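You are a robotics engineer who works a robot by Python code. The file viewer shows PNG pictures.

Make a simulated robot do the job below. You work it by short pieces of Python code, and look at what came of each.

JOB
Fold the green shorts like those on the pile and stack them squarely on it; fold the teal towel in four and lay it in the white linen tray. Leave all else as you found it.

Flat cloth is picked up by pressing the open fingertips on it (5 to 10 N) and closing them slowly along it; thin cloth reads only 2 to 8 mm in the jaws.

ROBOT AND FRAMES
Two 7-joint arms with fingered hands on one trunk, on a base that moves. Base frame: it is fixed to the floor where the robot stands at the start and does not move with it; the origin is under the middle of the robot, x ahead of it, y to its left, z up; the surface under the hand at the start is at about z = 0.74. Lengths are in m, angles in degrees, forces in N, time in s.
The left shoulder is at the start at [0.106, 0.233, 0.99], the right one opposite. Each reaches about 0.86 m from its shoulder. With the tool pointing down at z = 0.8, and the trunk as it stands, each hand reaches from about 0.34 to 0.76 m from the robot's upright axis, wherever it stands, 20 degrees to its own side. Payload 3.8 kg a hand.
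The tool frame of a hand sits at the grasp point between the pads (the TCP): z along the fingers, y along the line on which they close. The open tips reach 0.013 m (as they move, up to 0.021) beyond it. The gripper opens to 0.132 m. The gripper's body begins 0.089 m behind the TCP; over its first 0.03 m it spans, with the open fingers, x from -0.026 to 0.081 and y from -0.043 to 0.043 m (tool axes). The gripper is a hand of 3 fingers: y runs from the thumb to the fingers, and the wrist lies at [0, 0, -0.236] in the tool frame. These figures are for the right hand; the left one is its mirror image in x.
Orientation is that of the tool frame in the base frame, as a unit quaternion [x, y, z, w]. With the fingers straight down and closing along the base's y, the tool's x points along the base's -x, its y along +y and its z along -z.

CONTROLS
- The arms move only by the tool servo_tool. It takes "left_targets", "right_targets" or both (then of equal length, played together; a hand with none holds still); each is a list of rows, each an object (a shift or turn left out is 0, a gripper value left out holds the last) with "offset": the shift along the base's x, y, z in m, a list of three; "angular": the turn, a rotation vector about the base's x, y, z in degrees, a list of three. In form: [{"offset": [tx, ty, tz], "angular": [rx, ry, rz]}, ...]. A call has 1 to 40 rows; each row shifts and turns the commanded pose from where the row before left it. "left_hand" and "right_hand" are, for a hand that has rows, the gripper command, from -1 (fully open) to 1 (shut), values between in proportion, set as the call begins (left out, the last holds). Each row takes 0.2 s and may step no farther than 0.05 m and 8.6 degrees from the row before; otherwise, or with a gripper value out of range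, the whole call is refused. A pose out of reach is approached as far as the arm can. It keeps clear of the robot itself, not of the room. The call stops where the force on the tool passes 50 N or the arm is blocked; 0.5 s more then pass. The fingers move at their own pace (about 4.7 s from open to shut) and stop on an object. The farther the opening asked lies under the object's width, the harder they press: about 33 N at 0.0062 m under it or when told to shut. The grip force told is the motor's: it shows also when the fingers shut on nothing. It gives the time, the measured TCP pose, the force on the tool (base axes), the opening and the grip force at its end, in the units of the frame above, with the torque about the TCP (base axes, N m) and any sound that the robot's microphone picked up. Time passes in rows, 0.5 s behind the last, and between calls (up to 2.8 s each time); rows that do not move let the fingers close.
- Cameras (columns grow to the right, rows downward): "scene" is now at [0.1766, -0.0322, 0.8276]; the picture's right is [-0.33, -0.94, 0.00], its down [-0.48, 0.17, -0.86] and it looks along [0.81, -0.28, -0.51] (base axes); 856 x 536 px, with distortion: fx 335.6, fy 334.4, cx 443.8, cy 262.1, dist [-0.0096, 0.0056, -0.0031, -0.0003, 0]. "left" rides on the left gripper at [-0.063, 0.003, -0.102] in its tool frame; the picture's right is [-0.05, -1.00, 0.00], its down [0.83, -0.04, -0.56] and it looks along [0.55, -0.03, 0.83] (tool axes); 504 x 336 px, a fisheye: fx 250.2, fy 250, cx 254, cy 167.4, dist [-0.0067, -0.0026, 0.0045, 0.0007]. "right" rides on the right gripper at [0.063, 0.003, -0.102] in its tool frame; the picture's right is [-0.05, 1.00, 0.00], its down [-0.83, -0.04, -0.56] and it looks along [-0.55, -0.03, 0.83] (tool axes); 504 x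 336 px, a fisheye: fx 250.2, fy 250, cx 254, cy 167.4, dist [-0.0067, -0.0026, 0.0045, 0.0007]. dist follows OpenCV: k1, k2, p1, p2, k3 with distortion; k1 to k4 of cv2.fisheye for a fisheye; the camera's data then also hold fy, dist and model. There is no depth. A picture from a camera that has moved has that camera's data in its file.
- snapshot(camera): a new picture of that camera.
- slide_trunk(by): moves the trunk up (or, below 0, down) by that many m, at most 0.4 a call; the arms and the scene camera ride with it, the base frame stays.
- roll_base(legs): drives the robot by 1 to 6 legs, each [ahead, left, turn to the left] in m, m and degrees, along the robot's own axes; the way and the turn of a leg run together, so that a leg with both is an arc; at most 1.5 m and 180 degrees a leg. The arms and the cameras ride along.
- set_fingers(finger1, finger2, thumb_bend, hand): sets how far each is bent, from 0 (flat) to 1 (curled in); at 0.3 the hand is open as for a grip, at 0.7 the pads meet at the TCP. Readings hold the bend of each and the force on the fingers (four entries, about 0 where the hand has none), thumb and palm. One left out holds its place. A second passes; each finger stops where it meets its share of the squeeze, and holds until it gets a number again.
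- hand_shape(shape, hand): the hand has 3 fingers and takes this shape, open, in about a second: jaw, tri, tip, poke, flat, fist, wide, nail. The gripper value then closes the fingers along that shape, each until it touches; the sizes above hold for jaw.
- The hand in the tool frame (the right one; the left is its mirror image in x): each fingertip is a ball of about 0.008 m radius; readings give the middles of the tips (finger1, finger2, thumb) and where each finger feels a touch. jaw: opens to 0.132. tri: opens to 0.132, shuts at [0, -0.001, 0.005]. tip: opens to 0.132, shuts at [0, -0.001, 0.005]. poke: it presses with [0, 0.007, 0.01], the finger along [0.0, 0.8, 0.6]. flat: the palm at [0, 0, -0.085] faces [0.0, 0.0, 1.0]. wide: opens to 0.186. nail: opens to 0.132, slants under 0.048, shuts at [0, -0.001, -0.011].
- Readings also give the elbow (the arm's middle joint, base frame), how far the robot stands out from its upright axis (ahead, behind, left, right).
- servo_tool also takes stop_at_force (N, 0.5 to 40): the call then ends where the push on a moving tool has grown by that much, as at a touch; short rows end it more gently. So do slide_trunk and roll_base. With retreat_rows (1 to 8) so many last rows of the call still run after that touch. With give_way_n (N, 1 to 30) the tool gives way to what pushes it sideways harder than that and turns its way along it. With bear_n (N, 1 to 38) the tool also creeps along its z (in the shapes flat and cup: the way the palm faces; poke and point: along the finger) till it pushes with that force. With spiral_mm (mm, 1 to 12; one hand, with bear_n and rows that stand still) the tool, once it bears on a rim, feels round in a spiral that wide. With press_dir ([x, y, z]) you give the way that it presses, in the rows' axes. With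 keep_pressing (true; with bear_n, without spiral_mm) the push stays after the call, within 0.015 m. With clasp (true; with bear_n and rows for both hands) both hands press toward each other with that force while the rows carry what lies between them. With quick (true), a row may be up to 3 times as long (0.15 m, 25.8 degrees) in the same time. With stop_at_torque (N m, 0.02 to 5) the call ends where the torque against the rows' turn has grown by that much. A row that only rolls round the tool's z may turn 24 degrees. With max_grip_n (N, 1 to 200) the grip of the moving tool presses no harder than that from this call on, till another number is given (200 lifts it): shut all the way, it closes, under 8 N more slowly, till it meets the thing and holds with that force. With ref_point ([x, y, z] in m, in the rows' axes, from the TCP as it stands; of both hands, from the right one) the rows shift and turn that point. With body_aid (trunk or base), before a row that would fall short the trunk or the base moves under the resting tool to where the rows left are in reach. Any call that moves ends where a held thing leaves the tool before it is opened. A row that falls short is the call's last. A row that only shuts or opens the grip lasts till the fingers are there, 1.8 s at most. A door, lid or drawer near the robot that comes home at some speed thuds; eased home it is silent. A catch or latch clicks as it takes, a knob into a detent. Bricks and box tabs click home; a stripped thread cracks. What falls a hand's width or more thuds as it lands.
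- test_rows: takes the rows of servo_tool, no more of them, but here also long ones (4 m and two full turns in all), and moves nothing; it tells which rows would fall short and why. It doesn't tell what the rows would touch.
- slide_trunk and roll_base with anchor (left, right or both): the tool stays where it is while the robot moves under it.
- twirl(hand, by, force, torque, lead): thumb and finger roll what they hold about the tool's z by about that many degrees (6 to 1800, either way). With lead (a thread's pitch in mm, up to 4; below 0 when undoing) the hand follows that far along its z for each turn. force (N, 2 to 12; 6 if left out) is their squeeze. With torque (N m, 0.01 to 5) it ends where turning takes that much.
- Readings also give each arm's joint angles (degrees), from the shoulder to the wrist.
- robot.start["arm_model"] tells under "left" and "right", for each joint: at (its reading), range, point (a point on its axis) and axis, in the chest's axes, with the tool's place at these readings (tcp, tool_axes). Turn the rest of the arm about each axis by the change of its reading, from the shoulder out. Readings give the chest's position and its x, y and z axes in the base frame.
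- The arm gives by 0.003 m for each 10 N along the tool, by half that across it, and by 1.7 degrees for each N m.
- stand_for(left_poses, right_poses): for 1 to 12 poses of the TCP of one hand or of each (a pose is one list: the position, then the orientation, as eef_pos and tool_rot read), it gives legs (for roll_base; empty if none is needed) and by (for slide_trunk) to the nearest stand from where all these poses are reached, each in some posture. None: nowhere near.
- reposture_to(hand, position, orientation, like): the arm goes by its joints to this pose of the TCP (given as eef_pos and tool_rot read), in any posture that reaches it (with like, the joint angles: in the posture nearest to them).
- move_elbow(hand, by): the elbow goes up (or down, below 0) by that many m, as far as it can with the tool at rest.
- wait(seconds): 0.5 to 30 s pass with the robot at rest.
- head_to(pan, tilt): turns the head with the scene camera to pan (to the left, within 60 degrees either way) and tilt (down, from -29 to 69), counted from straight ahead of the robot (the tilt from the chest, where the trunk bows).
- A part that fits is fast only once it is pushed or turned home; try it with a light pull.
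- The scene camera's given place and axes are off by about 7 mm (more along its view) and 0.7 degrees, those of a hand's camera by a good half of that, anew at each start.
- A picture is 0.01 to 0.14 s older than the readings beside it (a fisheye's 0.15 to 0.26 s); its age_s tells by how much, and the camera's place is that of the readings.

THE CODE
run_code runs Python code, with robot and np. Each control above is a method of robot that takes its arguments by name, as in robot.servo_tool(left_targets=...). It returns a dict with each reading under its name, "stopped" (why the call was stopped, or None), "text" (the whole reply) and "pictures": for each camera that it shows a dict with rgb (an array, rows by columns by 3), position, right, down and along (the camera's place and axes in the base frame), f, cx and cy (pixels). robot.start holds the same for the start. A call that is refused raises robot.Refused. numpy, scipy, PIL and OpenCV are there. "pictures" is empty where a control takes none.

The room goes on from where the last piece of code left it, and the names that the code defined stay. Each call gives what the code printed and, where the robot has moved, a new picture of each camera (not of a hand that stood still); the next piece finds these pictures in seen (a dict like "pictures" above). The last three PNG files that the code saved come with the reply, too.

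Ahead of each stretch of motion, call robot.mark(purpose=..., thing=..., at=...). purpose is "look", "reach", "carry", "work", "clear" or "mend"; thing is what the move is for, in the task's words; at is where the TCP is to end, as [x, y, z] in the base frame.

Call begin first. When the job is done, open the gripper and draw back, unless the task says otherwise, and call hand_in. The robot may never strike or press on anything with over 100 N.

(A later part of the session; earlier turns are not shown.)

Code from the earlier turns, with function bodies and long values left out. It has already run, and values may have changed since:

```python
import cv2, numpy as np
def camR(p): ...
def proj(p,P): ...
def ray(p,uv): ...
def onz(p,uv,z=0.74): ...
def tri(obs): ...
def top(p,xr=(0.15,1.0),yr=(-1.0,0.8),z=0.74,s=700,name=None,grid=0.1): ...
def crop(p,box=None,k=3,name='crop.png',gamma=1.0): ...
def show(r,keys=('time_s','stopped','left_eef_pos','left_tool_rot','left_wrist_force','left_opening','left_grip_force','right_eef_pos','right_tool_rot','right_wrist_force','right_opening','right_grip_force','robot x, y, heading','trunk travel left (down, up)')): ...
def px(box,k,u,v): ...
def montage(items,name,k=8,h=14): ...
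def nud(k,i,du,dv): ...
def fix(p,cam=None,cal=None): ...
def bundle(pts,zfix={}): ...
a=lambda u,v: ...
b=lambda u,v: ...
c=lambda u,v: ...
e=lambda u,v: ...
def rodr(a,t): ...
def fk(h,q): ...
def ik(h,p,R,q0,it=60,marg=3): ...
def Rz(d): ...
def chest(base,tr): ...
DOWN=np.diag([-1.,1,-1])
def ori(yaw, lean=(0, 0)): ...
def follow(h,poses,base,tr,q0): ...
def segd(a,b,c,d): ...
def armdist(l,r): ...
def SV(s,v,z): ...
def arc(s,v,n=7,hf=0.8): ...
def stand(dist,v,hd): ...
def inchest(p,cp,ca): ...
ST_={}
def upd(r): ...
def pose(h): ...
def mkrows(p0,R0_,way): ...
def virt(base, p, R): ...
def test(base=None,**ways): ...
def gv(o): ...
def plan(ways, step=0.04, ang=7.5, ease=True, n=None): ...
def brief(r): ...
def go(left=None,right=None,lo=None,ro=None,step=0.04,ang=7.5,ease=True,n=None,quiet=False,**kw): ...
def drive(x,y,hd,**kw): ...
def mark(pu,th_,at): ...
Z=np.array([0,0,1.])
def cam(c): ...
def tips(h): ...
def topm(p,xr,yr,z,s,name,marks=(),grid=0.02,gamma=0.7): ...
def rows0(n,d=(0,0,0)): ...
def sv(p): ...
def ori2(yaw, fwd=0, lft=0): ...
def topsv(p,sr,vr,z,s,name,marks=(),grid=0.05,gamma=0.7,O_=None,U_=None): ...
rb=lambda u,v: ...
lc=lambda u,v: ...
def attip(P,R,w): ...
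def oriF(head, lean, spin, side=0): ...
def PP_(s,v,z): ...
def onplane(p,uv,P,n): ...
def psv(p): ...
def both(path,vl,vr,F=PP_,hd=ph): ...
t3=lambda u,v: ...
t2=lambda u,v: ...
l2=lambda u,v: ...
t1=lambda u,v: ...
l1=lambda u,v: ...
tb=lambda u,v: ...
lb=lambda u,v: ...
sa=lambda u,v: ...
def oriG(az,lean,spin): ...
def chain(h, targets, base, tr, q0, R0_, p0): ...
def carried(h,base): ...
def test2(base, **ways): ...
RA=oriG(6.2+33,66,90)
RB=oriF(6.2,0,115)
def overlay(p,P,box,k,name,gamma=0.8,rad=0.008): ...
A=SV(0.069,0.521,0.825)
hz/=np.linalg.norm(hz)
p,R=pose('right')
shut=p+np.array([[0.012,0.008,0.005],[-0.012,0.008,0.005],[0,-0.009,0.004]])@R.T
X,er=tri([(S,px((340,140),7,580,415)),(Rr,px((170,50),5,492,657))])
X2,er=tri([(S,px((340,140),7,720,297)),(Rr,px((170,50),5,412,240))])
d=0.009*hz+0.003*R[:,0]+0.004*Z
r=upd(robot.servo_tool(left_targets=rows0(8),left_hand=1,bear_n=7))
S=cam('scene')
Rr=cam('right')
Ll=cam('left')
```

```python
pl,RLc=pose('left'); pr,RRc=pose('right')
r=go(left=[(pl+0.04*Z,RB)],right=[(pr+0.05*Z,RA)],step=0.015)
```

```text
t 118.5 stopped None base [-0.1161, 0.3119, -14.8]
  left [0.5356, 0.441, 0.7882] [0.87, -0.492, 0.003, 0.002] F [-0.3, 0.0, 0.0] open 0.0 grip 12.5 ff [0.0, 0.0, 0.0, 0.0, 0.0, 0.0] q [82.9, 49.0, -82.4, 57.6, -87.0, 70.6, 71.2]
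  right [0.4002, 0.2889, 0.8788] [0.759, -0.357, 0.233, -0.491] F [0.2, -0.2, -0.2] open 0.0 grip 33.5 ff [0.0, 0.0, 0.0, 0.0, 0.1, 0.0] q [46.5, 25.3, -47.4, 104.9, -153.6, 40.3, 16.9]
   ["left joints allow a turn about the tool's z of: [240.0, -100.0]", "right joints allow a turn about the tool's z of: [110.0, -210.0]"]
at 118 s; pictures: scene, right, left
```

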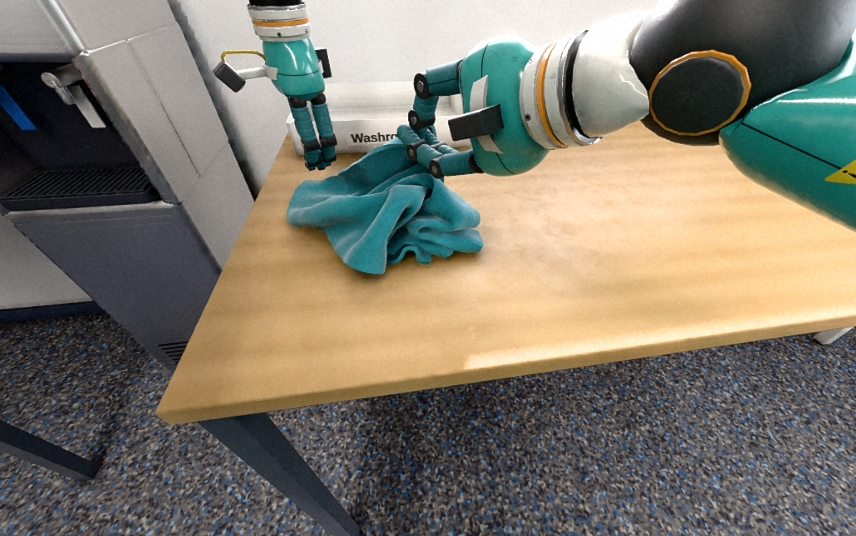

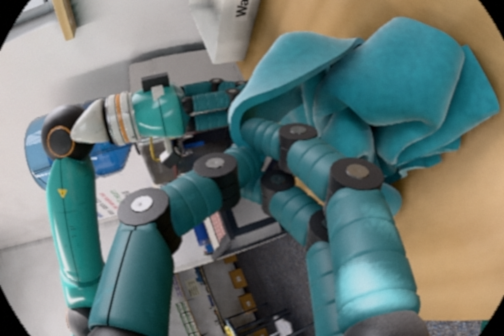

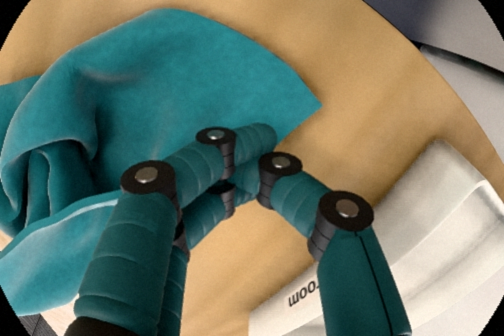

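```python
S=cam('scene'); Rr=cam('right'); Ll=cam('left')
topsv(Ll,(0.1,0.3),(0.55,0.74),0.746,4500,'a.png',grid=0.02)
crop(S,(275,110,495,285),5,'b.png',0.7)
print(sv(onz(Ll,(322,103),0.746)[0]),sv(onz(Ll,(322,103),0.751)[0]), sv(tri([(Ll,(322,103)),(S,(305,180))])[0]))
```

```text
[0.2621 0.6948 0.746 ] [0.26   0.6956 0.751 ] [0.2648 0.6919 0.7427]
at 118 s; pictures: a.png, b.png
```

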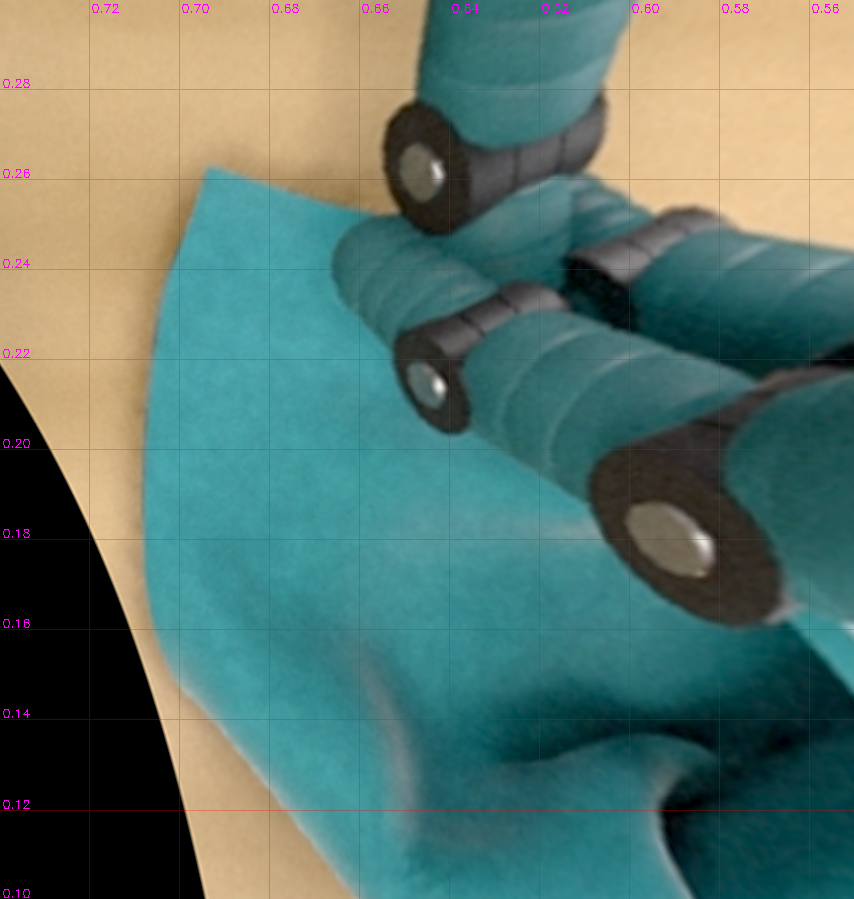

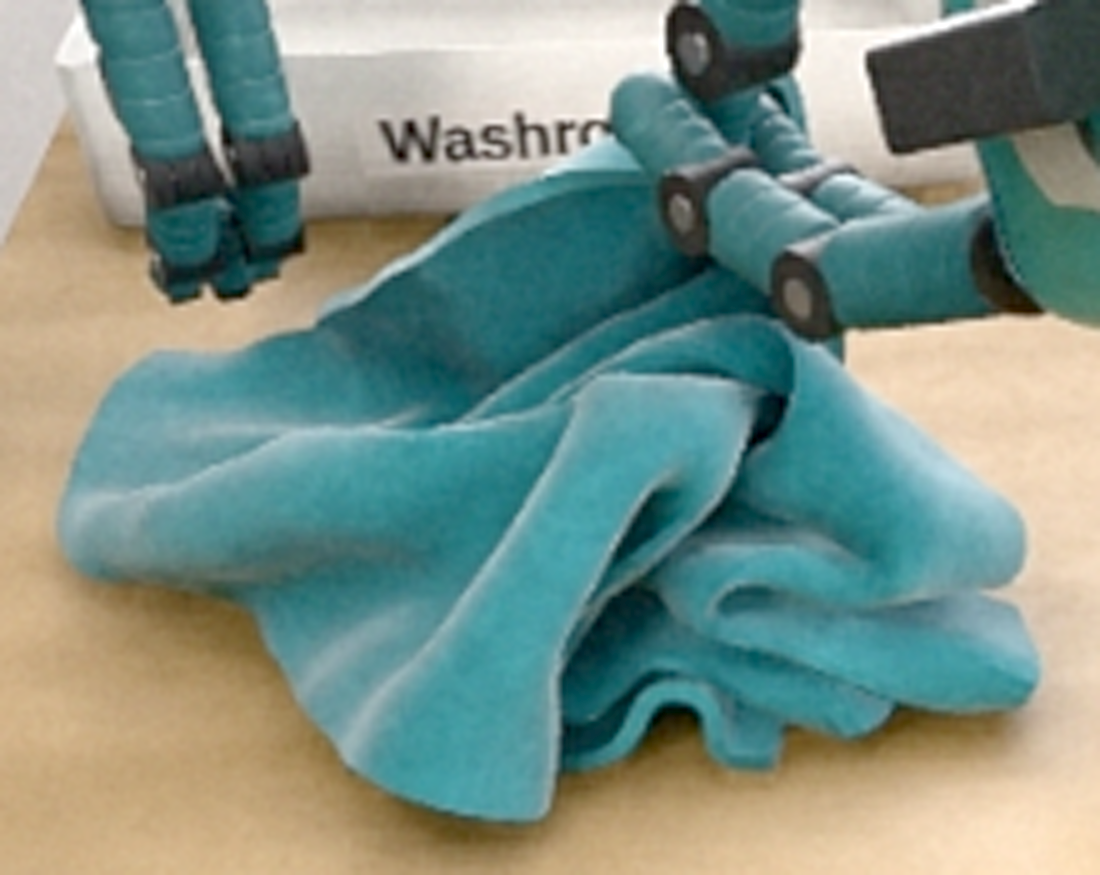

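```python
RB=oriF(6.2,0,121); Bp=SV(0.2215,0.668,0.755)
mark("mend","teal towel",Bp)
r=go(left=[(Bp+0.022*Z,RB),(Bp+0.008*Z,RB)],lo=0.05,n=11)
print([sv(t) for t in tips('left')])
```

```text
t 121.1 stopped None base [-0.1161, 0.3119, -14.8]
  left [0.5274, 0.4476, 0.7627] [0.895, -0.446, -0.001, 0.0] F [-0.2, -0.2, -0.1] open 0.0499 grip 0.1 ff [0.1, 0.1, 0.1, 0.0, 0.0, 0.1] q [80.6, 48.6, -83.0, 57.7, -87.9, 68.4, 77.4]
  right [0.4002, 0.2889, 0.8788] [0.759, -0.357, 0.233, -0.491] F [0.1, -0.2, -0.1] open 0.0 grip 32.9 ff [0.0, 0.1, 0.0, 0.0, 0.0, 0.1] q [46.5, 25.3, -47.4, 104.9, -153.5, 40.2, 16.8]
   ["left joints allow a turn about the tool's z of: [250.0, -90.0]"]
[array([0.1867, 0.6621, 0.7577]), array([0.1997, 0.641 , 0.7572]), array([0.2518, 0.6859, 0.7586])]
at 121 s; pictures: scene, left
```

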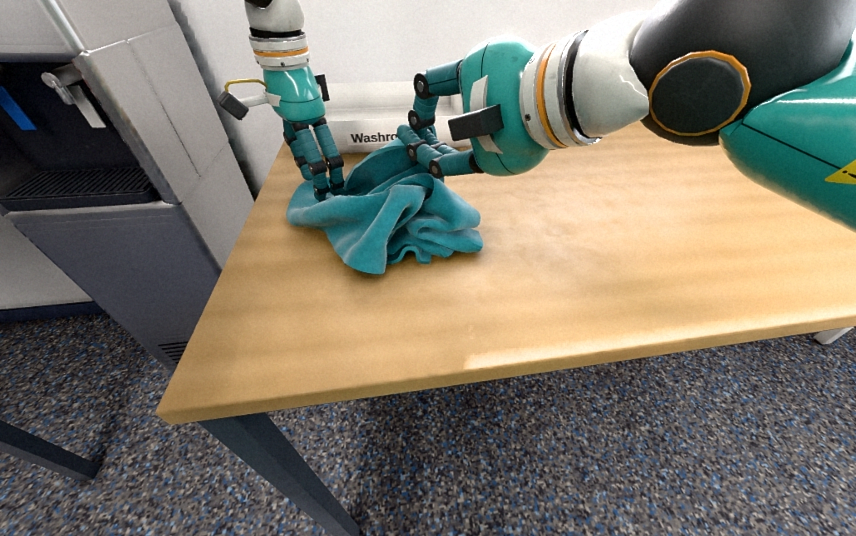

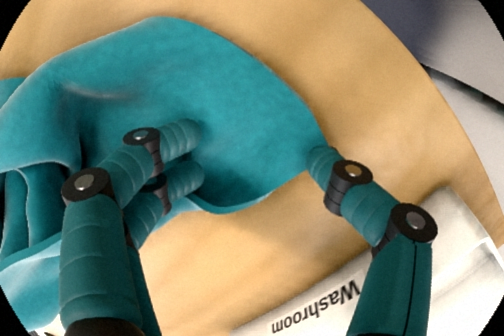

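```python
mark("work","teal towel",Bp)
yb=RB[:,1]
r=upd(robot.servo_tool(left_targets=rows0(2,0.002*yb-0.002*Z)+rows0(4),bear_n=8))
print(r['left_eef_pos'],r['left_wrist_force'])
r=upd(robot.servo_tool(left_targets=rows0(10),left_hand=1,bear_n=8)); brief(r); print(r['left_fingertips'])
```

```text
[0.5247, 0.4457, 0.7559] [1.1, 1.7, 8.9]
t 127.2 stopped None base [-0.1161, 0.3119, -14.8]
  left [0.5241, 0.4442, 0.7559] [0.895, -0.446, 0.001, 0.0] F [0.6, -0.5, 7.2] open 0.0029 grip 33.0 ff [0.1, 0.0, 0.1, 0.0, 0.0, 0.1] q [80.0, 48.1, -83.1, 57.8, -88.3, 67.7, 77.9]
  right [0.3999, 0.2887, 0.8789] [0.759, -0.357, 0.233, -0.491] F [-0.1, 0.1, -0.2] open 0.0 grip 33.0 ff [0.1, 0.1, 0.0, 0.0, 0.0, 0.0] q [46.5, 25.3, -47.4, 104.9, -153.5, 40.2, 16.8]
   ["left joints allow a turn about the tool's z of: [250.0, -90.0]"]
[[-0.0121, 0.0105, 0.004], [0.0117, 0.0112, 0.0047], [0.0003, -0.008, 0.0045]]
at 127 s; pictures: scene, left
```

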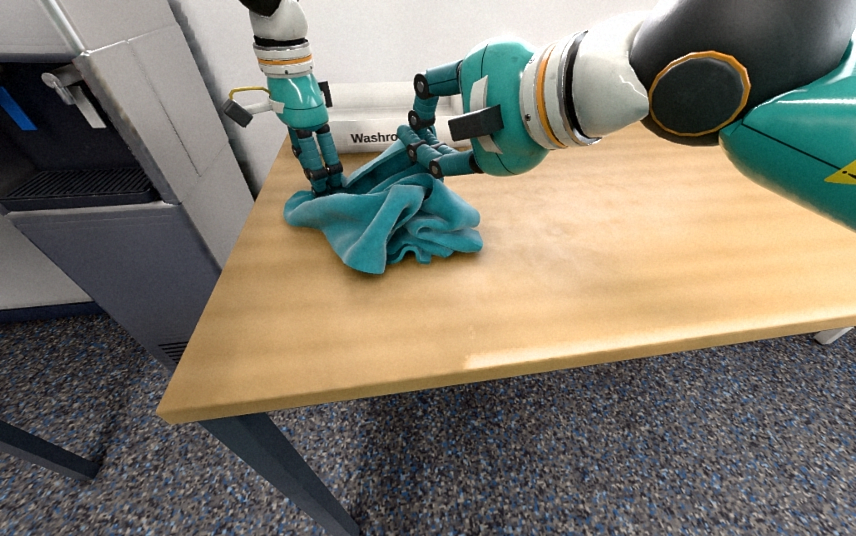

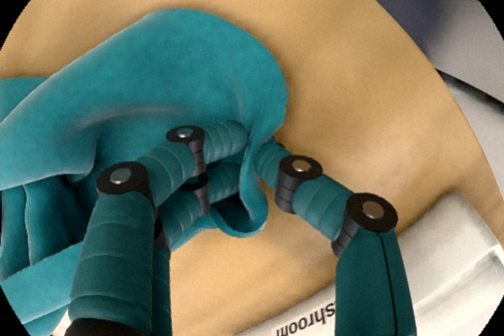

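```python
def oriH(head,lean,side): return Rz(head)@rodr([0,-1,0],np.radians(lean))@rodr([1,0,0],np.radians(side))@Rz(90)@DOWN
def pair(c,head,half,lean,sl=-35,sr=42,dzl=0):
    n=np.array([-np.sin(np.radians(head)),np.cos(np.radians(head)),0])
    return (np.array(c)+half*n+dzl*Z,oriH(head,lean,sl)),(np.array(c)-half*n,oriH(head,lean,sr))
ps=[pair(SV(0.15,0.56,0.97),-18,0.108,25,-15,35,-0.03),pair(SV(0.15,0.50,1.13),-12,0.11,25,-30,40),pair(SV(0.15,0.44,1.30),-10,0.112,25)]
wl=[(SV(0.21,0.66,0.84),oriF(6.2,5,105))]+[p[0] for p in ps]; wr=[(SV(0.085,0.505,0.915),oriG(30,55,90))]+[p[1] for p in ps]
t=test2(None,left=wl,right=wr); print(t)
for a_,b_ in zip(wl,wr): print(np.linalg.norm(a_[0]-b_[0]))
if 'every row' in t:
    mark("work","teal towel",wl[-1][0])
    r=go(left=wl,right=wr,step=0.028,ang=6)
    r=upd(robot.head_to(pan=3,tilt=8))
```

```text
every row is in reach
0.2127792283095322
0.21807338214463493
0.22
0.22400000000000003
t 132.9 stopped None base [-0.1161, 0.3119, -14.8]
  left [0.4997, 0.3247, 1.2942] [-0.551, 0.755, -0.344, -0.089] F [-0.1, 0.1, -0.6] open 0.0023 grip 33.2 ff [0.0, 0.0, 0.0, 0.0, 0.0, 0.0] q [115.9, 66.8, -61.0, 70.9, -65.1, 81.3, 35.4]
  right [0.4606, 0.1024, 1.2993] [-0.643, 0.651, 0.07, 0.398] F [0.4, -0.1, -0.1] open 0.0 grip 32.8 ff [0.0, 0.1, 0.0, 0.0, 0.0, 0.0] q [103.6, 32.3, -7.6, 56.7, -104.7, 103.5, 29.7]
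   ["left joints allow a turn about the tool's z of: [210.0, -140.0]", "right joints allow a turn about the tool's z of: [150.0, -200.0]"]
at 134 s; pictures: scene, right, left
```

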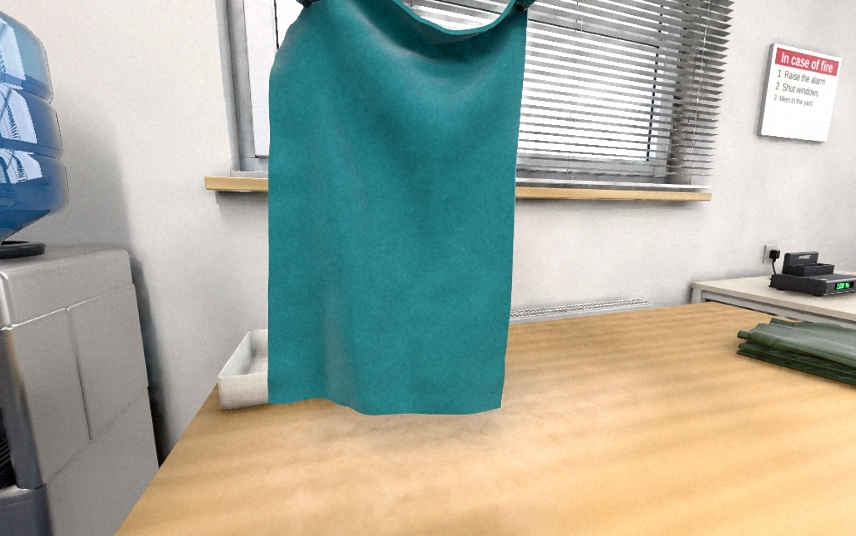

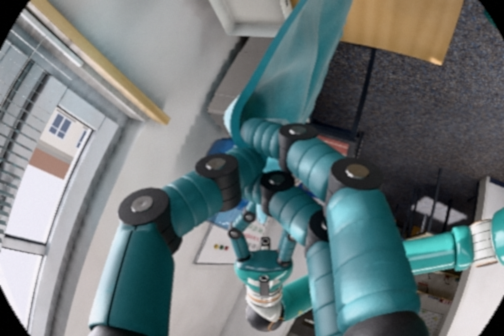

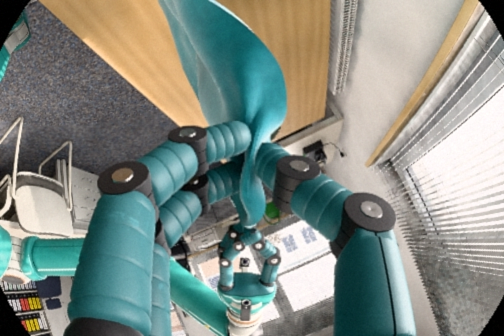

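```python
S=cam('scene'); Rr=cam('right'); Ll=cam('left')
pl,pr=pose('left')[0],pose('right')[0]; e=pl-pr; e[2]=0; e/=np.linalg.norm(e); nrm=np.cross(e,Z)
mid=(pl+pr)/2
def hv(X): return np.array([(X-mid)@nrm,(X-mid)@e,X[2]])
for off in (0.0,0.015):
  print([hv(onplane(S,uv,mid+off*nrm,nrm)[0])[1:] for uv in ((269,403),(501,407),(370,415),(270,75),(528,12),(465,33),(268,250),(515,230))])
print(hv(pl),hv(pr))
X,er=tri([(S,(501,407)),(Ll,(185,60))]); print(hv(X),er)
crop(S,(250,0,560,100),4,'a.png',0.7)
crop(Ll,(140,0,340,270),3,'b.png',0.8)
crop(Rr,(190,0,380,270),3,'c.png',0.8)
```

```text
[array([0.1846, 0.8285]), array([-0.1077,  0.8182]), array([0.0598, 0.8101]), array([0.1551, 1.2113]), array([-0.1222,  1.2801]), array([-0.0545,  1.2578]), array([0.1711, 1.0217]), array([-0.1169,  1.0461])]
[array([0.1922, 0.8194]), array([-0.1112,  0.8087]), array([0.0627, 0.8003]), array([0.1617, 1.2168]), array([-0.1261,  1.2882]), array([-0.0559,  1.2651]), array([0.1783, 1.02  ]), array([-0.1206,  1.0453])]
[0.     0.1126 1.2951] [ 0.     -0.1126  1.2993]
[ 0.0036 -0.1435  0.8612] [0.05461346676591923, 0.054613466765919126]
at 134 s; pictures: a.png, b.png, c.png
```

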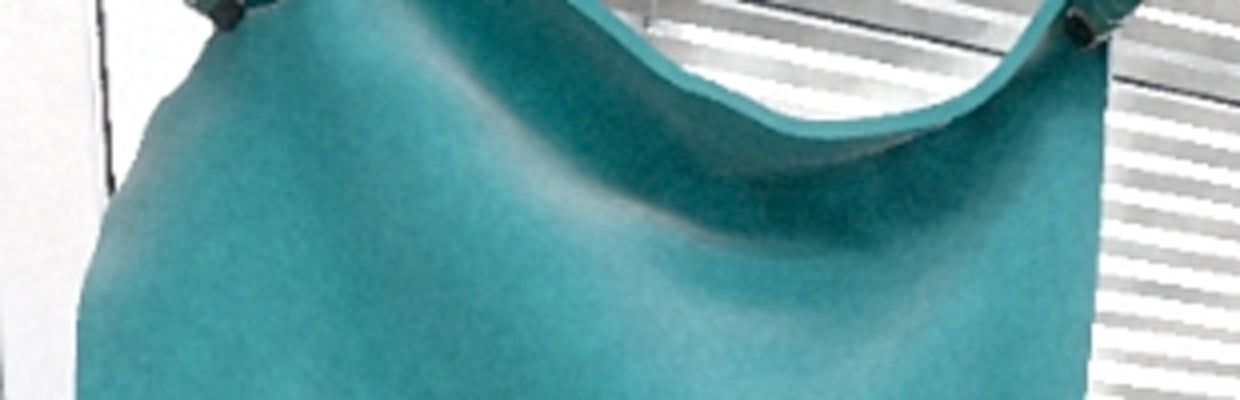

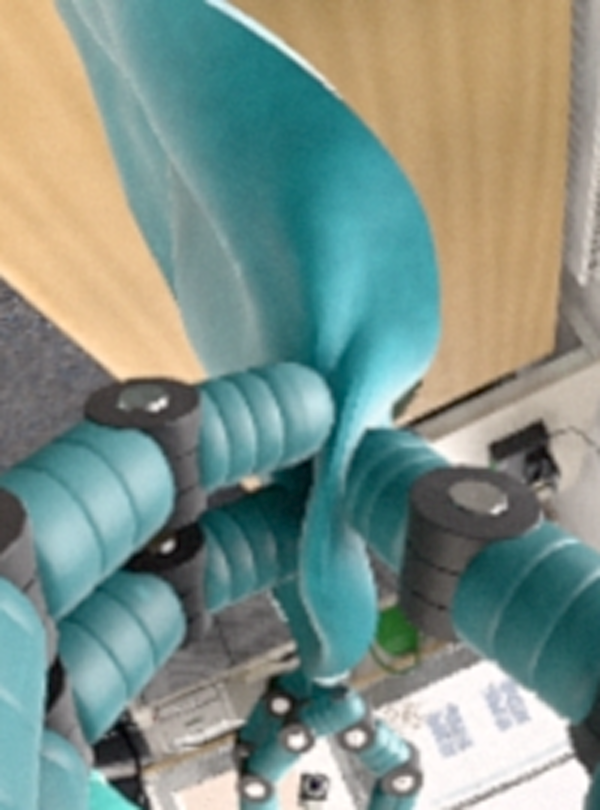

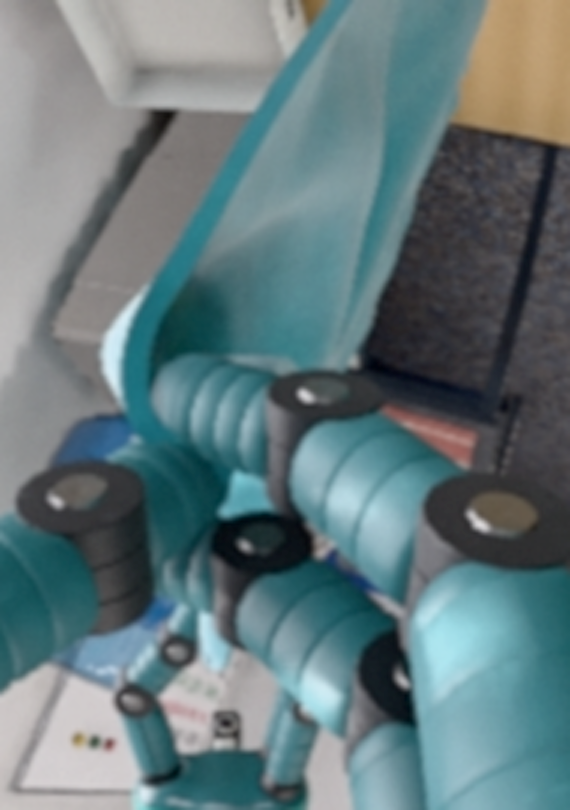

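```python
phi=6.2-44; TA=np.array([np.cos(np.radians(phi)),np.sin(np.radians(phi)),0]); TB=np.cross(Z,TA); N=SV(0.058,0.30,0)
def AB(a,b,z): return N+a*TA+b*TB+z*Z
def ab(p): p=np.array(p); return np.array([(p-N)@TA,(p-N)@TB,p[2]])
bZ=stand(0.24,0.575,-31.5); print(ab([bZ[0],bZ[1],0]))
def zp(a,h,lean,sl=-30,sr=38,da=0,dh=-0.022):
    return (AB(a+da,0.108,0.741+h+dh),oriH(phi,lean,sl)),(AB(a,-0.137,0.741+h),oriH(phi,lean,sr))
ph1=[zp(-0.045,0.52,20),zp(-0.02,0.488,20),zp(0.05,0.455,22),zp(0.155,0.40,32),zp(0.22,0.34,40),zp(0.268,0.25,46)]
ph2=[zp(0.17,0.21,42,da=0.012,dh=-0.02),zp(0.085,0.148,42,da=0.022,dh=-0.014),zp(0.03,0.075,42,da=0.028,dh=-0.007),zp(0.01,0.04,42,da=0.03,dh=0)]
print(test2(bZ,left=[p[0] for p in ph1+ph2],right=[p[1] for p in ph1+ph2]))
for h,i in (('left',0),('right',1)):
    p0,R0_=carried(h,bZ); print(ab(p0))
    for x in chain(h,[p[i] for p in ph1+ph2],bZ,0.18,ST_[h+'_joint angles'],R0_,p0): print(h,x[0].round(),round(x[1]*1000),round(x[2]))
```

```text
[-0.4766 -0.078   0.    ]
every row is in reach
[0.0931 0.1553 1.2951]
left [109.  78. -60. 102. -57.  78.  45.] 0 0
left [106.  76. -62. 100. -60.  74.  42.] 0 0
left [103.  68. -65.  89. -64.  71.  34.] 0 0
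left [ 98.  58. -67.  74. -71.  60.  21.] 0 0
left [ 91.  49. -66.  62. -74.  49.   9.] 0 0
left [ 84.  37. -63.  44. -72.  40. -10.] 0 0
left [ 79.  52. -72.  75. -83.  32.  14.] 0 0
left [  73.   60.  -78.   93. -103.   22.   36.] 0 0
left [  61.   60.  -74.   98. -124.   20.   48.] 0 0
left [  54.   59.  -70.   99. -129.   20.   48.] 0 0
[ 0.1368 -0.0656  1.2993]
right [ 84.  46.  -5. 110. -87. 110.  76.] 0 0
right [ 80.  52. -12. 109. -86. 100.  71.] 0 0
right [ 79.  53. -19. 100. -90.  92.  58.] 0 0
right [ 76.  50. -26.  86. -99.  77.  39.] 0 0
right [  72.   46.  -29.   77. -104.   64.   25.] 0 0
right [  68.   39.  -32.   64. -104.   50.    9.] 0 0
right [  54.   48.  -34.   91. -113.   50.   30.] 0 0
right [  40.   51.  -35.  108. -127.   46.   42.] 0 0
right [  28.   48.  -36.  112. -138.   41.   43.] 0 0
right [  23.   45.  -36.  111. -142.   38.   41.] 0 0
at 137 s; pictures: scene
```

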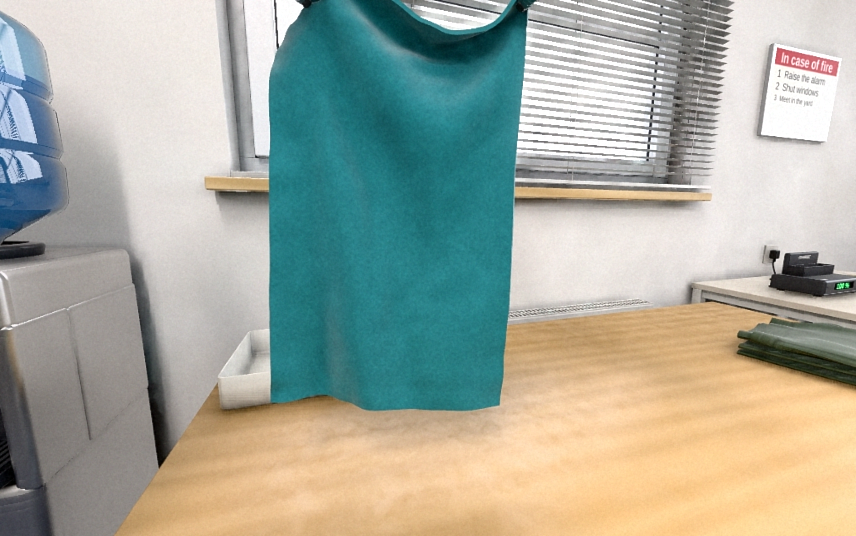

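```python
mark("work","teal towel",ph1[-1][1][0])
r=drive(*bZ)
r=go(left=[ph1[0][0]],right=[ph1[0][1]],step=0.025,ang=5)
r=upd(robot.head_to(pan=-8,tilt=38))
```

```text
t 138.5 stopped None base [-0.0181, 0.293, -31.6]
  left [0.5716, 0.1293, 1.2959] [-0.433, 0.828, -0.328, -0.138] F [-0.3, 0.0, -0.4] open 0.0023 grip 33.2 ff [0.1, 0.0, 0.0, 0.0, 0.0, 0.0] q [116.0, 66.7, -61.0, 70.9, -65.1, 81.2, 35.5]
  right [0.4705, -0.0718, 1.3005] [-0.544, 0.735, 0.011, 0.404] F [-0.1, 0.2, 0.0] open 0.0 grip 33.4 ff [0.0, 0.0, 0.0, 0.1, 0.0, 0.1] q [103.9, 32.2, -7.7, 56.0, -104.6, 103.6, 29.1]
t 140.8 stopped None base [-0.0179, 0.2929, -31.6]
  left [0.4359, 0.176, 1.2384] [-0.378, 0.874, -0.263, -0.156] F [-0.1, -0.2, -0.8] open 0.0026 grip 33.0 ff [0.0, 0.0, 0.1, 0.0, 0.0, 0.0] q [110.8, 79.7, -57.4, 104.3, -57.8, 78.3, 46.9]
  right [0.2853, -0.0175, 1.2605] [-0.459, 0.812, -0.007, 0.359] F [0.0, 0.2, -0.2] open 0.0 grip 33.2 ff [0.1, 0.1, 0.0, 0.1, 0.0, 0.1] q [89.0, 59.1, -14.0, 112.2, -78.5, 98.5, 76.7]
   ["left joints allow a turn about the tool's z of: [230.0, -130.0]", "right joints allow a turn about the tool's z of: [100.0, -250.0]"]
at 142 s; pictures: scene, right, left
```

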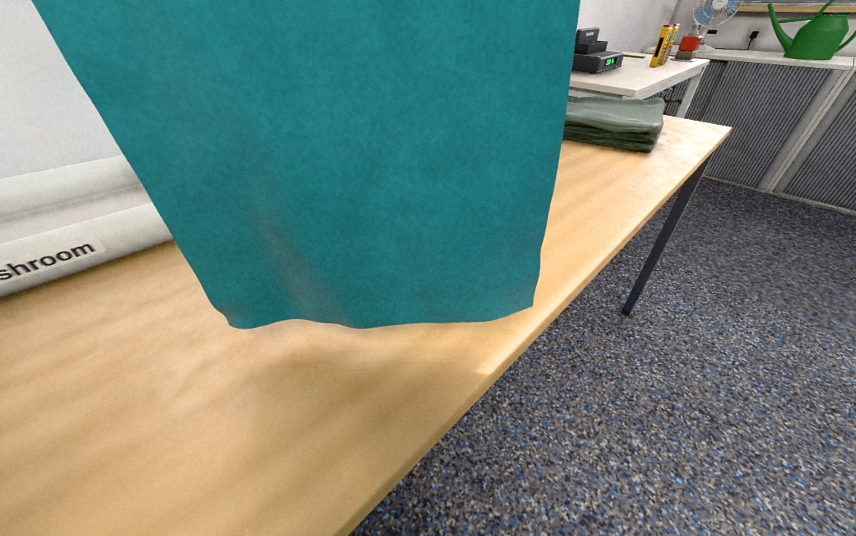

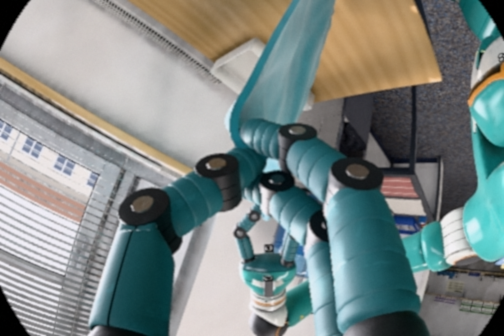

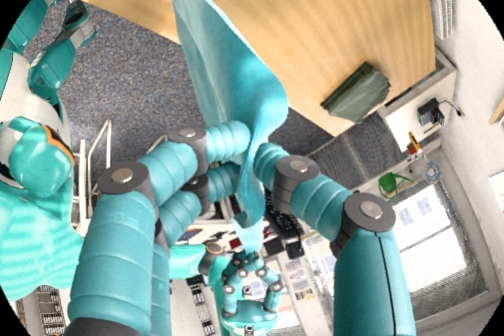

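```python
S=cam('scene')
for a_ in (-0.045,-0.03):
    print([ab(onplane(S,uv,AB(a_,0,0),TA)[0]) for uv in ((232,327),(300,319),(360,328),(480,321),(533,305))])
```

```text
[array([-0.045 ,  0.1374,  0.7507]), array([-0.045 ,  0.0662,  0.7611]), array([-0.045 ,  0.0085,  0.7457]), array([-0.045 , -0.1163,  0.7529]), array([-0.045 , -0.168 ,  0.7752])]
[array([-0.03  ,  0.1506,  0.7335]), array([-0.03  ,  0.0748,  0.7446]), array([-0.03  ,  0.0134,  0.7282]), array([-0.03  , -0.1194,  0.7359]), array([-0.03  , -0.1744,  0.7596])]
at 142 s; pictures: none, as the robot has not moved
```

```python
ph1=[zp(-0.005,0.497,20),zp(0.06,0.46,23),zp(0.16,0.40,32),zp(0.225,0.34,40),zp(0.272,0.255,46)]
r=go(left=[p[0] for p in ph1],right=[p[1] for p in ph1],step=0.022,ang=5)
```

```text
t 149.5 stopped None base [-0.0179, 0.2929, -31.6]
  left [0.6849, -0.0176, 0.9739] [-0.301, 0.844, -0.442, -0.048] F [0.0, 0.0, -0.3] open 0.0026 grip 33.3 ff [0.1, 0.0, 0.1, 0.1, 0.0, 0.0] q [85.9, 40.2, -61.7, 49.4, -76.2, 40.2, -5.1]
  right [0.5349, -0.2111, 0.9966] [-0.498, 0.726, -0.198, 0.431] F [-0.1, 0.0, -0.1] open 0.0 grip 33.4 ff [0.0, 0.0, 0.0, 0.1, 0.0, 0.1] q [68.2, 39.8, -27.1, 67.6, -107.8, 52.7, 10.9]
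   ["left joints allow a turn about the tool's z of: [160.0, -230.0]", "right joints allow a turn about the tool's z of: [190.0, -180.0]"]
at 150 s; pictures: scene, right, left
```

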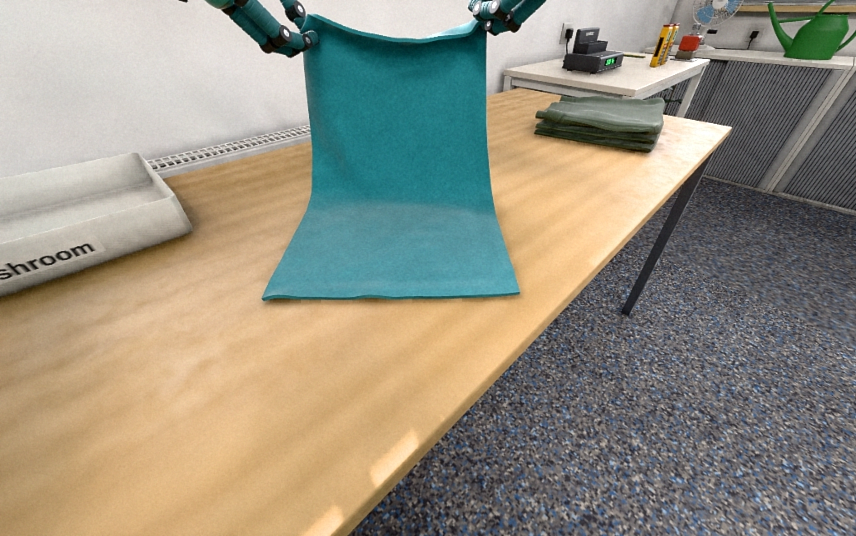

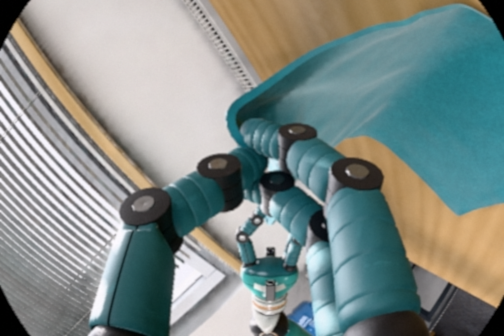

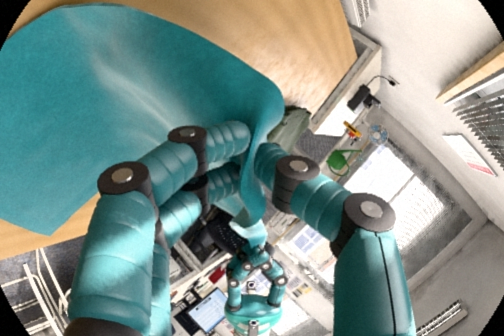

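```python
S=cam('scene'); Rr=cam('right'); Ll=cam('left')
topsv(S,(-0.08,0.3),(-0.24,0.22),0.746,2200,'a.png',O_=N,U_=TA,grid=0.02)
crop(S,(250,0,540,110),4,'b.png',0.7)
print(ab(onz(S,(262,298),0.746)[0]),ab(onz(S,(520,292),0.746)[0]))
print(ab(tri([(S,(262,298)),(Rr,(458,216))])[0]),ab(tri([(S,(520,292)),(Ll,(50,236))])[0]))
```

```text
[0.0011 0.1261 0.746 ] [ 0.004  -0.1697  0.746 ]
[-0.0104  0.1188  0.7585] [ 0.0033 -0.1665  0.7414]
at 150 s; pictures: a.png, b.png
```

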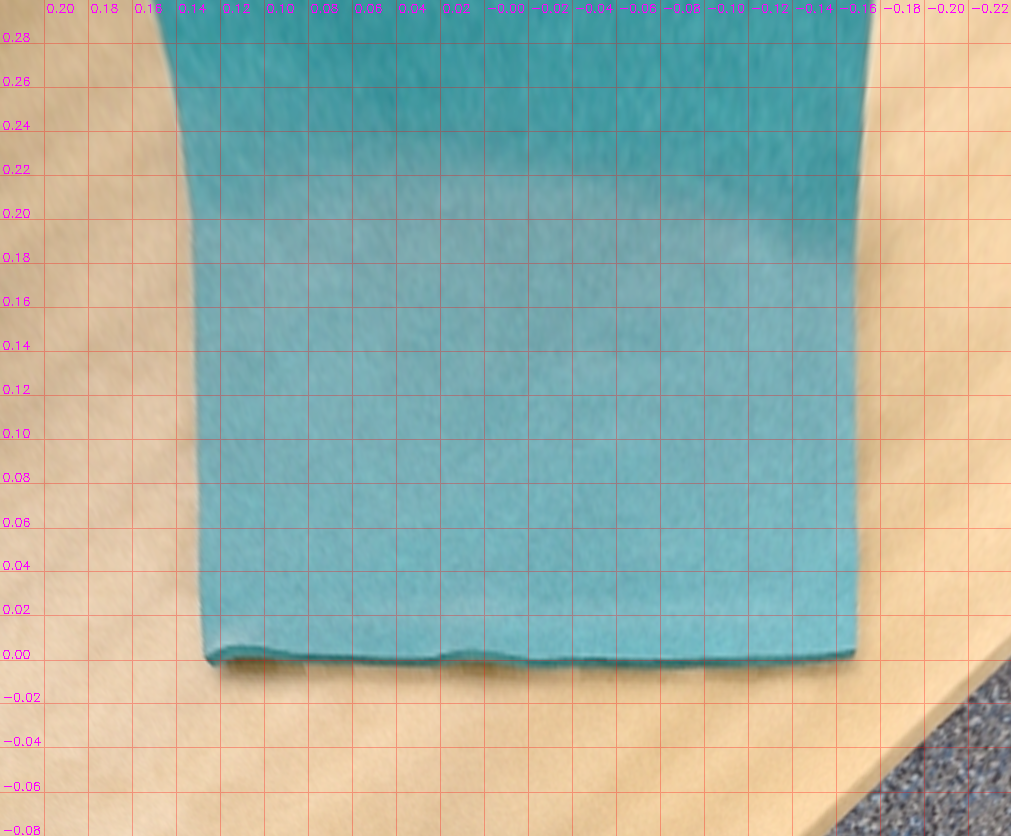

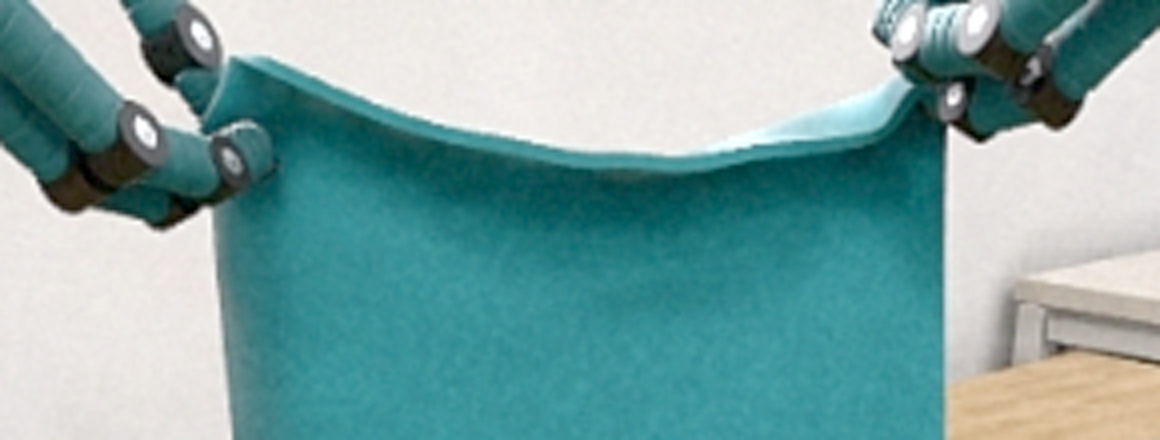

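```python
def zp2(a,h,lean,da,dh,bl=0.091,br=-0.158,sl=-30,sr=38):
    return (AB(a+da,bl,0.741+h+dh),oriH(phi,lean,sl)),(AB(a,br,0.741+h),oriH(phi,lean,sr))
ph2=[zp2(0.185,0.222,43,0.012,-0.024,0.098,-0.149),zp2(0.10,0.165,41,0.02,-0.018),zp2(0.045,0.10,39,0.026,-0.01),zp2(0.02,0.052,38,0.028,-0.003)]
print(test2(None,left=[p[0] for p in ph2],right=[p[1] for p in ph2]))
mark("work","teal towel",ph2[-1][1][0])
r=go(left=[p[0] for p in ph2],right=[p[1] for p in ph2],step=0.02,ang=5)
```

```text
every row is in reach
t 154.3 stopped None base [-0.0179, 0.2929, -31.6]
  left [0.4982, 0.106, 0.791] [-0.326, 0.856, -0.392, -0.084] F [0.0, -0.6, -0.2] open 0.0026 grip 33.3 ff [0.0, 0.0, 0.0, 0.0, 0.0, 0.0] q [61.7, 59.0, -73.0, 100.4, -125.7, 23.6, 50.9]
  right [0.3233, -0.073, 0.7929] [-0.49, 0.754, -0.143, 0.414] F [-0.2, -0.1, 0.0] open 0.0 grip 32.6 ff [0.0, 0.0, 0.0, 0.1, 0.0, 0.0] q [23.2, 45.7, -28.2, 112.7, -132.1, 43.5, 33.6]
   ["left joints allow a turn about the tool's z of: [270.0, -190.0]", "right joints allow a turn about the tool's z of: [180.0, -260.0]"]
at 154 s; pictures: scene, right, left
```

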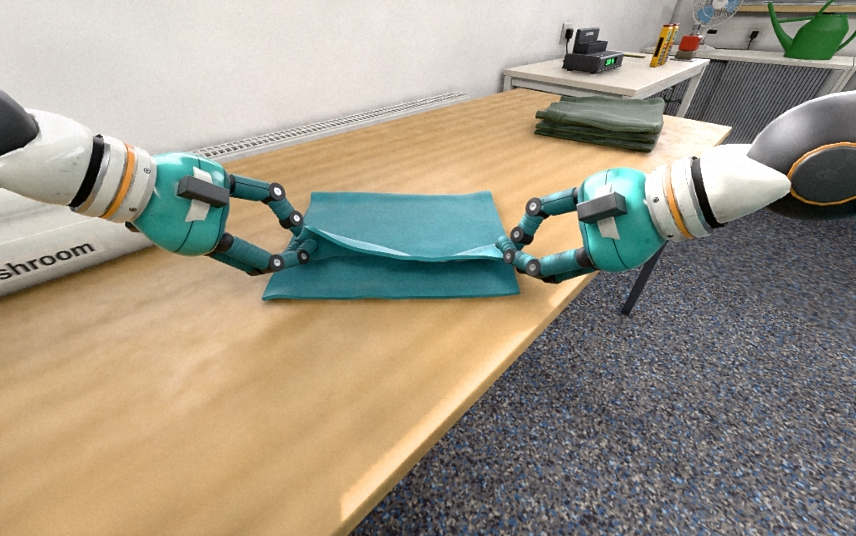

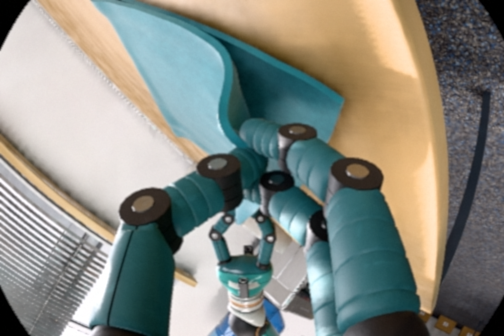

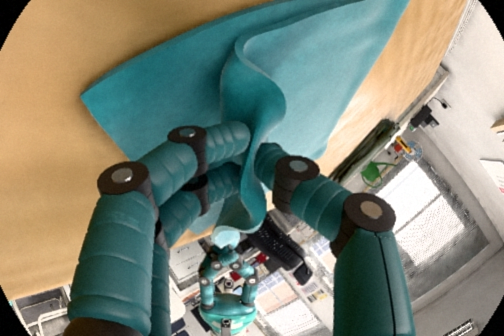

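```python
S=cam('scene'); Rr=cam('right'); Ll=cam('left')
topsv(S,(-0.05,0.32),(-0.24,0.22),0.752,2200,'a.png',O_=N,U_=TA,grid=0.02)
crop(S,(240,170,560,320),4,'b.png',0.7)
for z in (0.75,0.756,0.762): print(z,ab(onz(S,(311,192),z)[0]),ab(onz(S,(490,191),z)[0]),ab(onz(S,(400,193),z)[0]))
print(ab(tri([(S,(490,191)),(Ll,(326,152))])[0]),ab(tri([(S,(490,191)),(Rr,(92,0))])[0]))
```

```text
0.75 [0.2561 0.1388 0.75  ] [ 0.2553 -0.1702  0.75  ] [ 0.2502 -0.014   0.75  ]
0.756 [0.2441 0.1342 0.756 ] [ 0.2433 -0.1679  0.756 ] [ 0.2383 -0.0152  0.756 ]
0.762 [0.2321 0.1295 0.762 ] [ 0.2313 -0.1656  0.762 ] [ 0.2264 -0.0164  0.762 ]
[ 0.2536 -0.1697  0.7515] [ 0.2402 -0.1671  0.7567]
at 154 s; pictures: a.png, b.png
```

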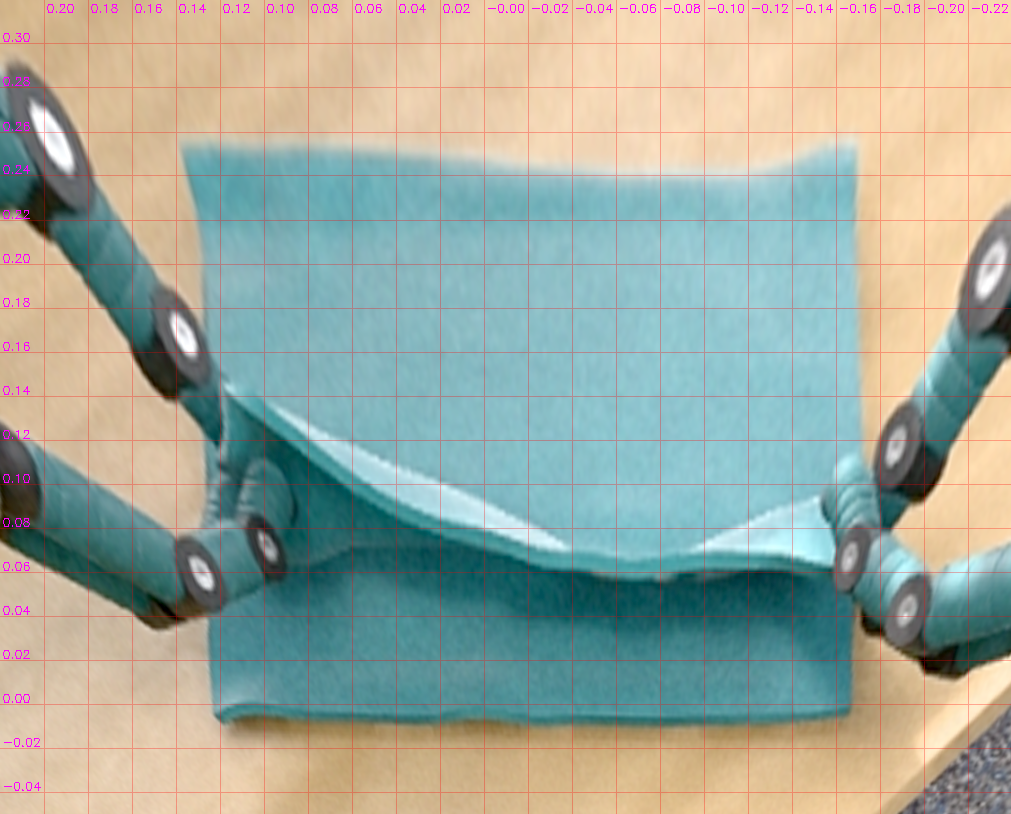

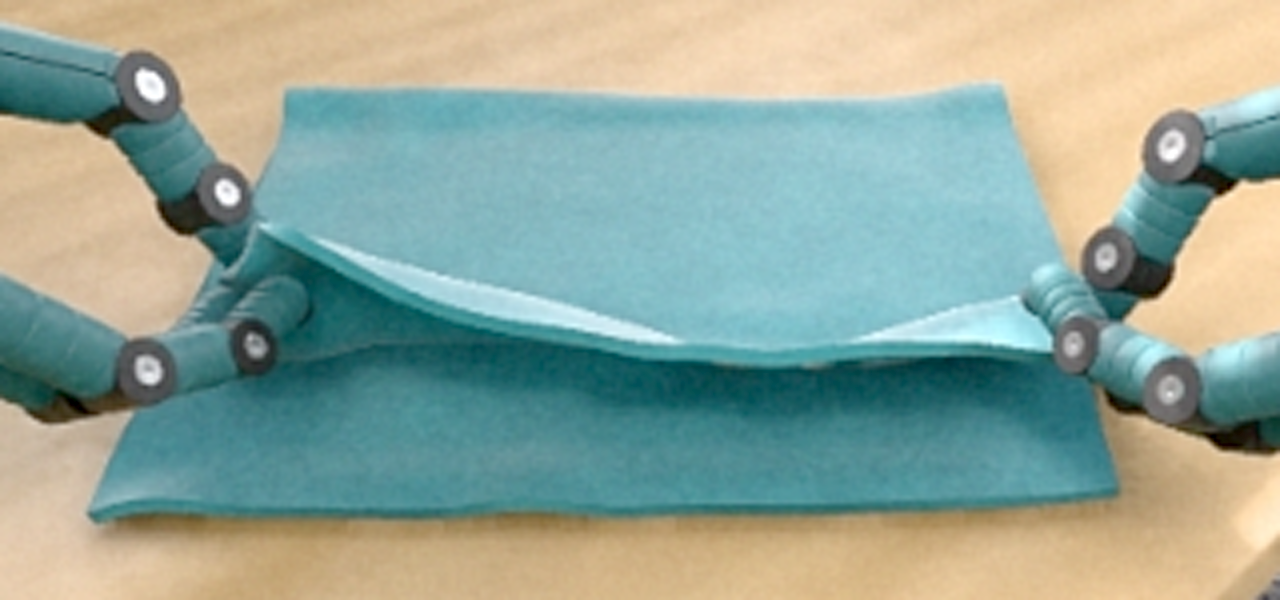

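```python
p=zp2(0.010,0.036,38,0.027,-0.001,0.093,-0.159)
r=go(left=[p[0]],right=[p[1]],n=3,quiet=True)
mark("clear","teal towel",AB(-0.03,-0.2,0.80))
p=zp2(0.007,0.038,38,0.027,-0.001,0.095,-0.161)
r=go(left=[p[0]],right=[p[1]],n=8,lo=0.03,ro=0.03)
```

```text
t 158.0 stopped None base [-0.0179, 0.2929, -31.6]
  left [0.4894, 0.1175, 0.7773] [-0.325, 0.858, -0.389, -0.082] F [-0.4, 0.0, 0.0] open 0.0299 grip 0.0 ff [0.0, 0.0, 0.0, 0.1, 0.0, 0.1] q [58.4, 59.2, -71.6, 101.7, -129.3, 23.9, 51.9]
  right [0.3108, -0.0673, 0.778] [-0.485, 0.758, -0.141, 0.412] F [0.1, -0.1, 0.4] open 0.0302 grip 0.1 ff [0.0, 0.1, 0.0, 0.1, 0.1, 0.1] q [20.3, 45.1, -28.3, 113.2, -134.0, 42.4, 33.6]
   ["left joints allow a turn about the tool's z of: [270.0, -190.0]", "right joints allow a turn about the tool's z of: [180.0, -260.0]"]
at 158 s; pictures: scene, right, left
```

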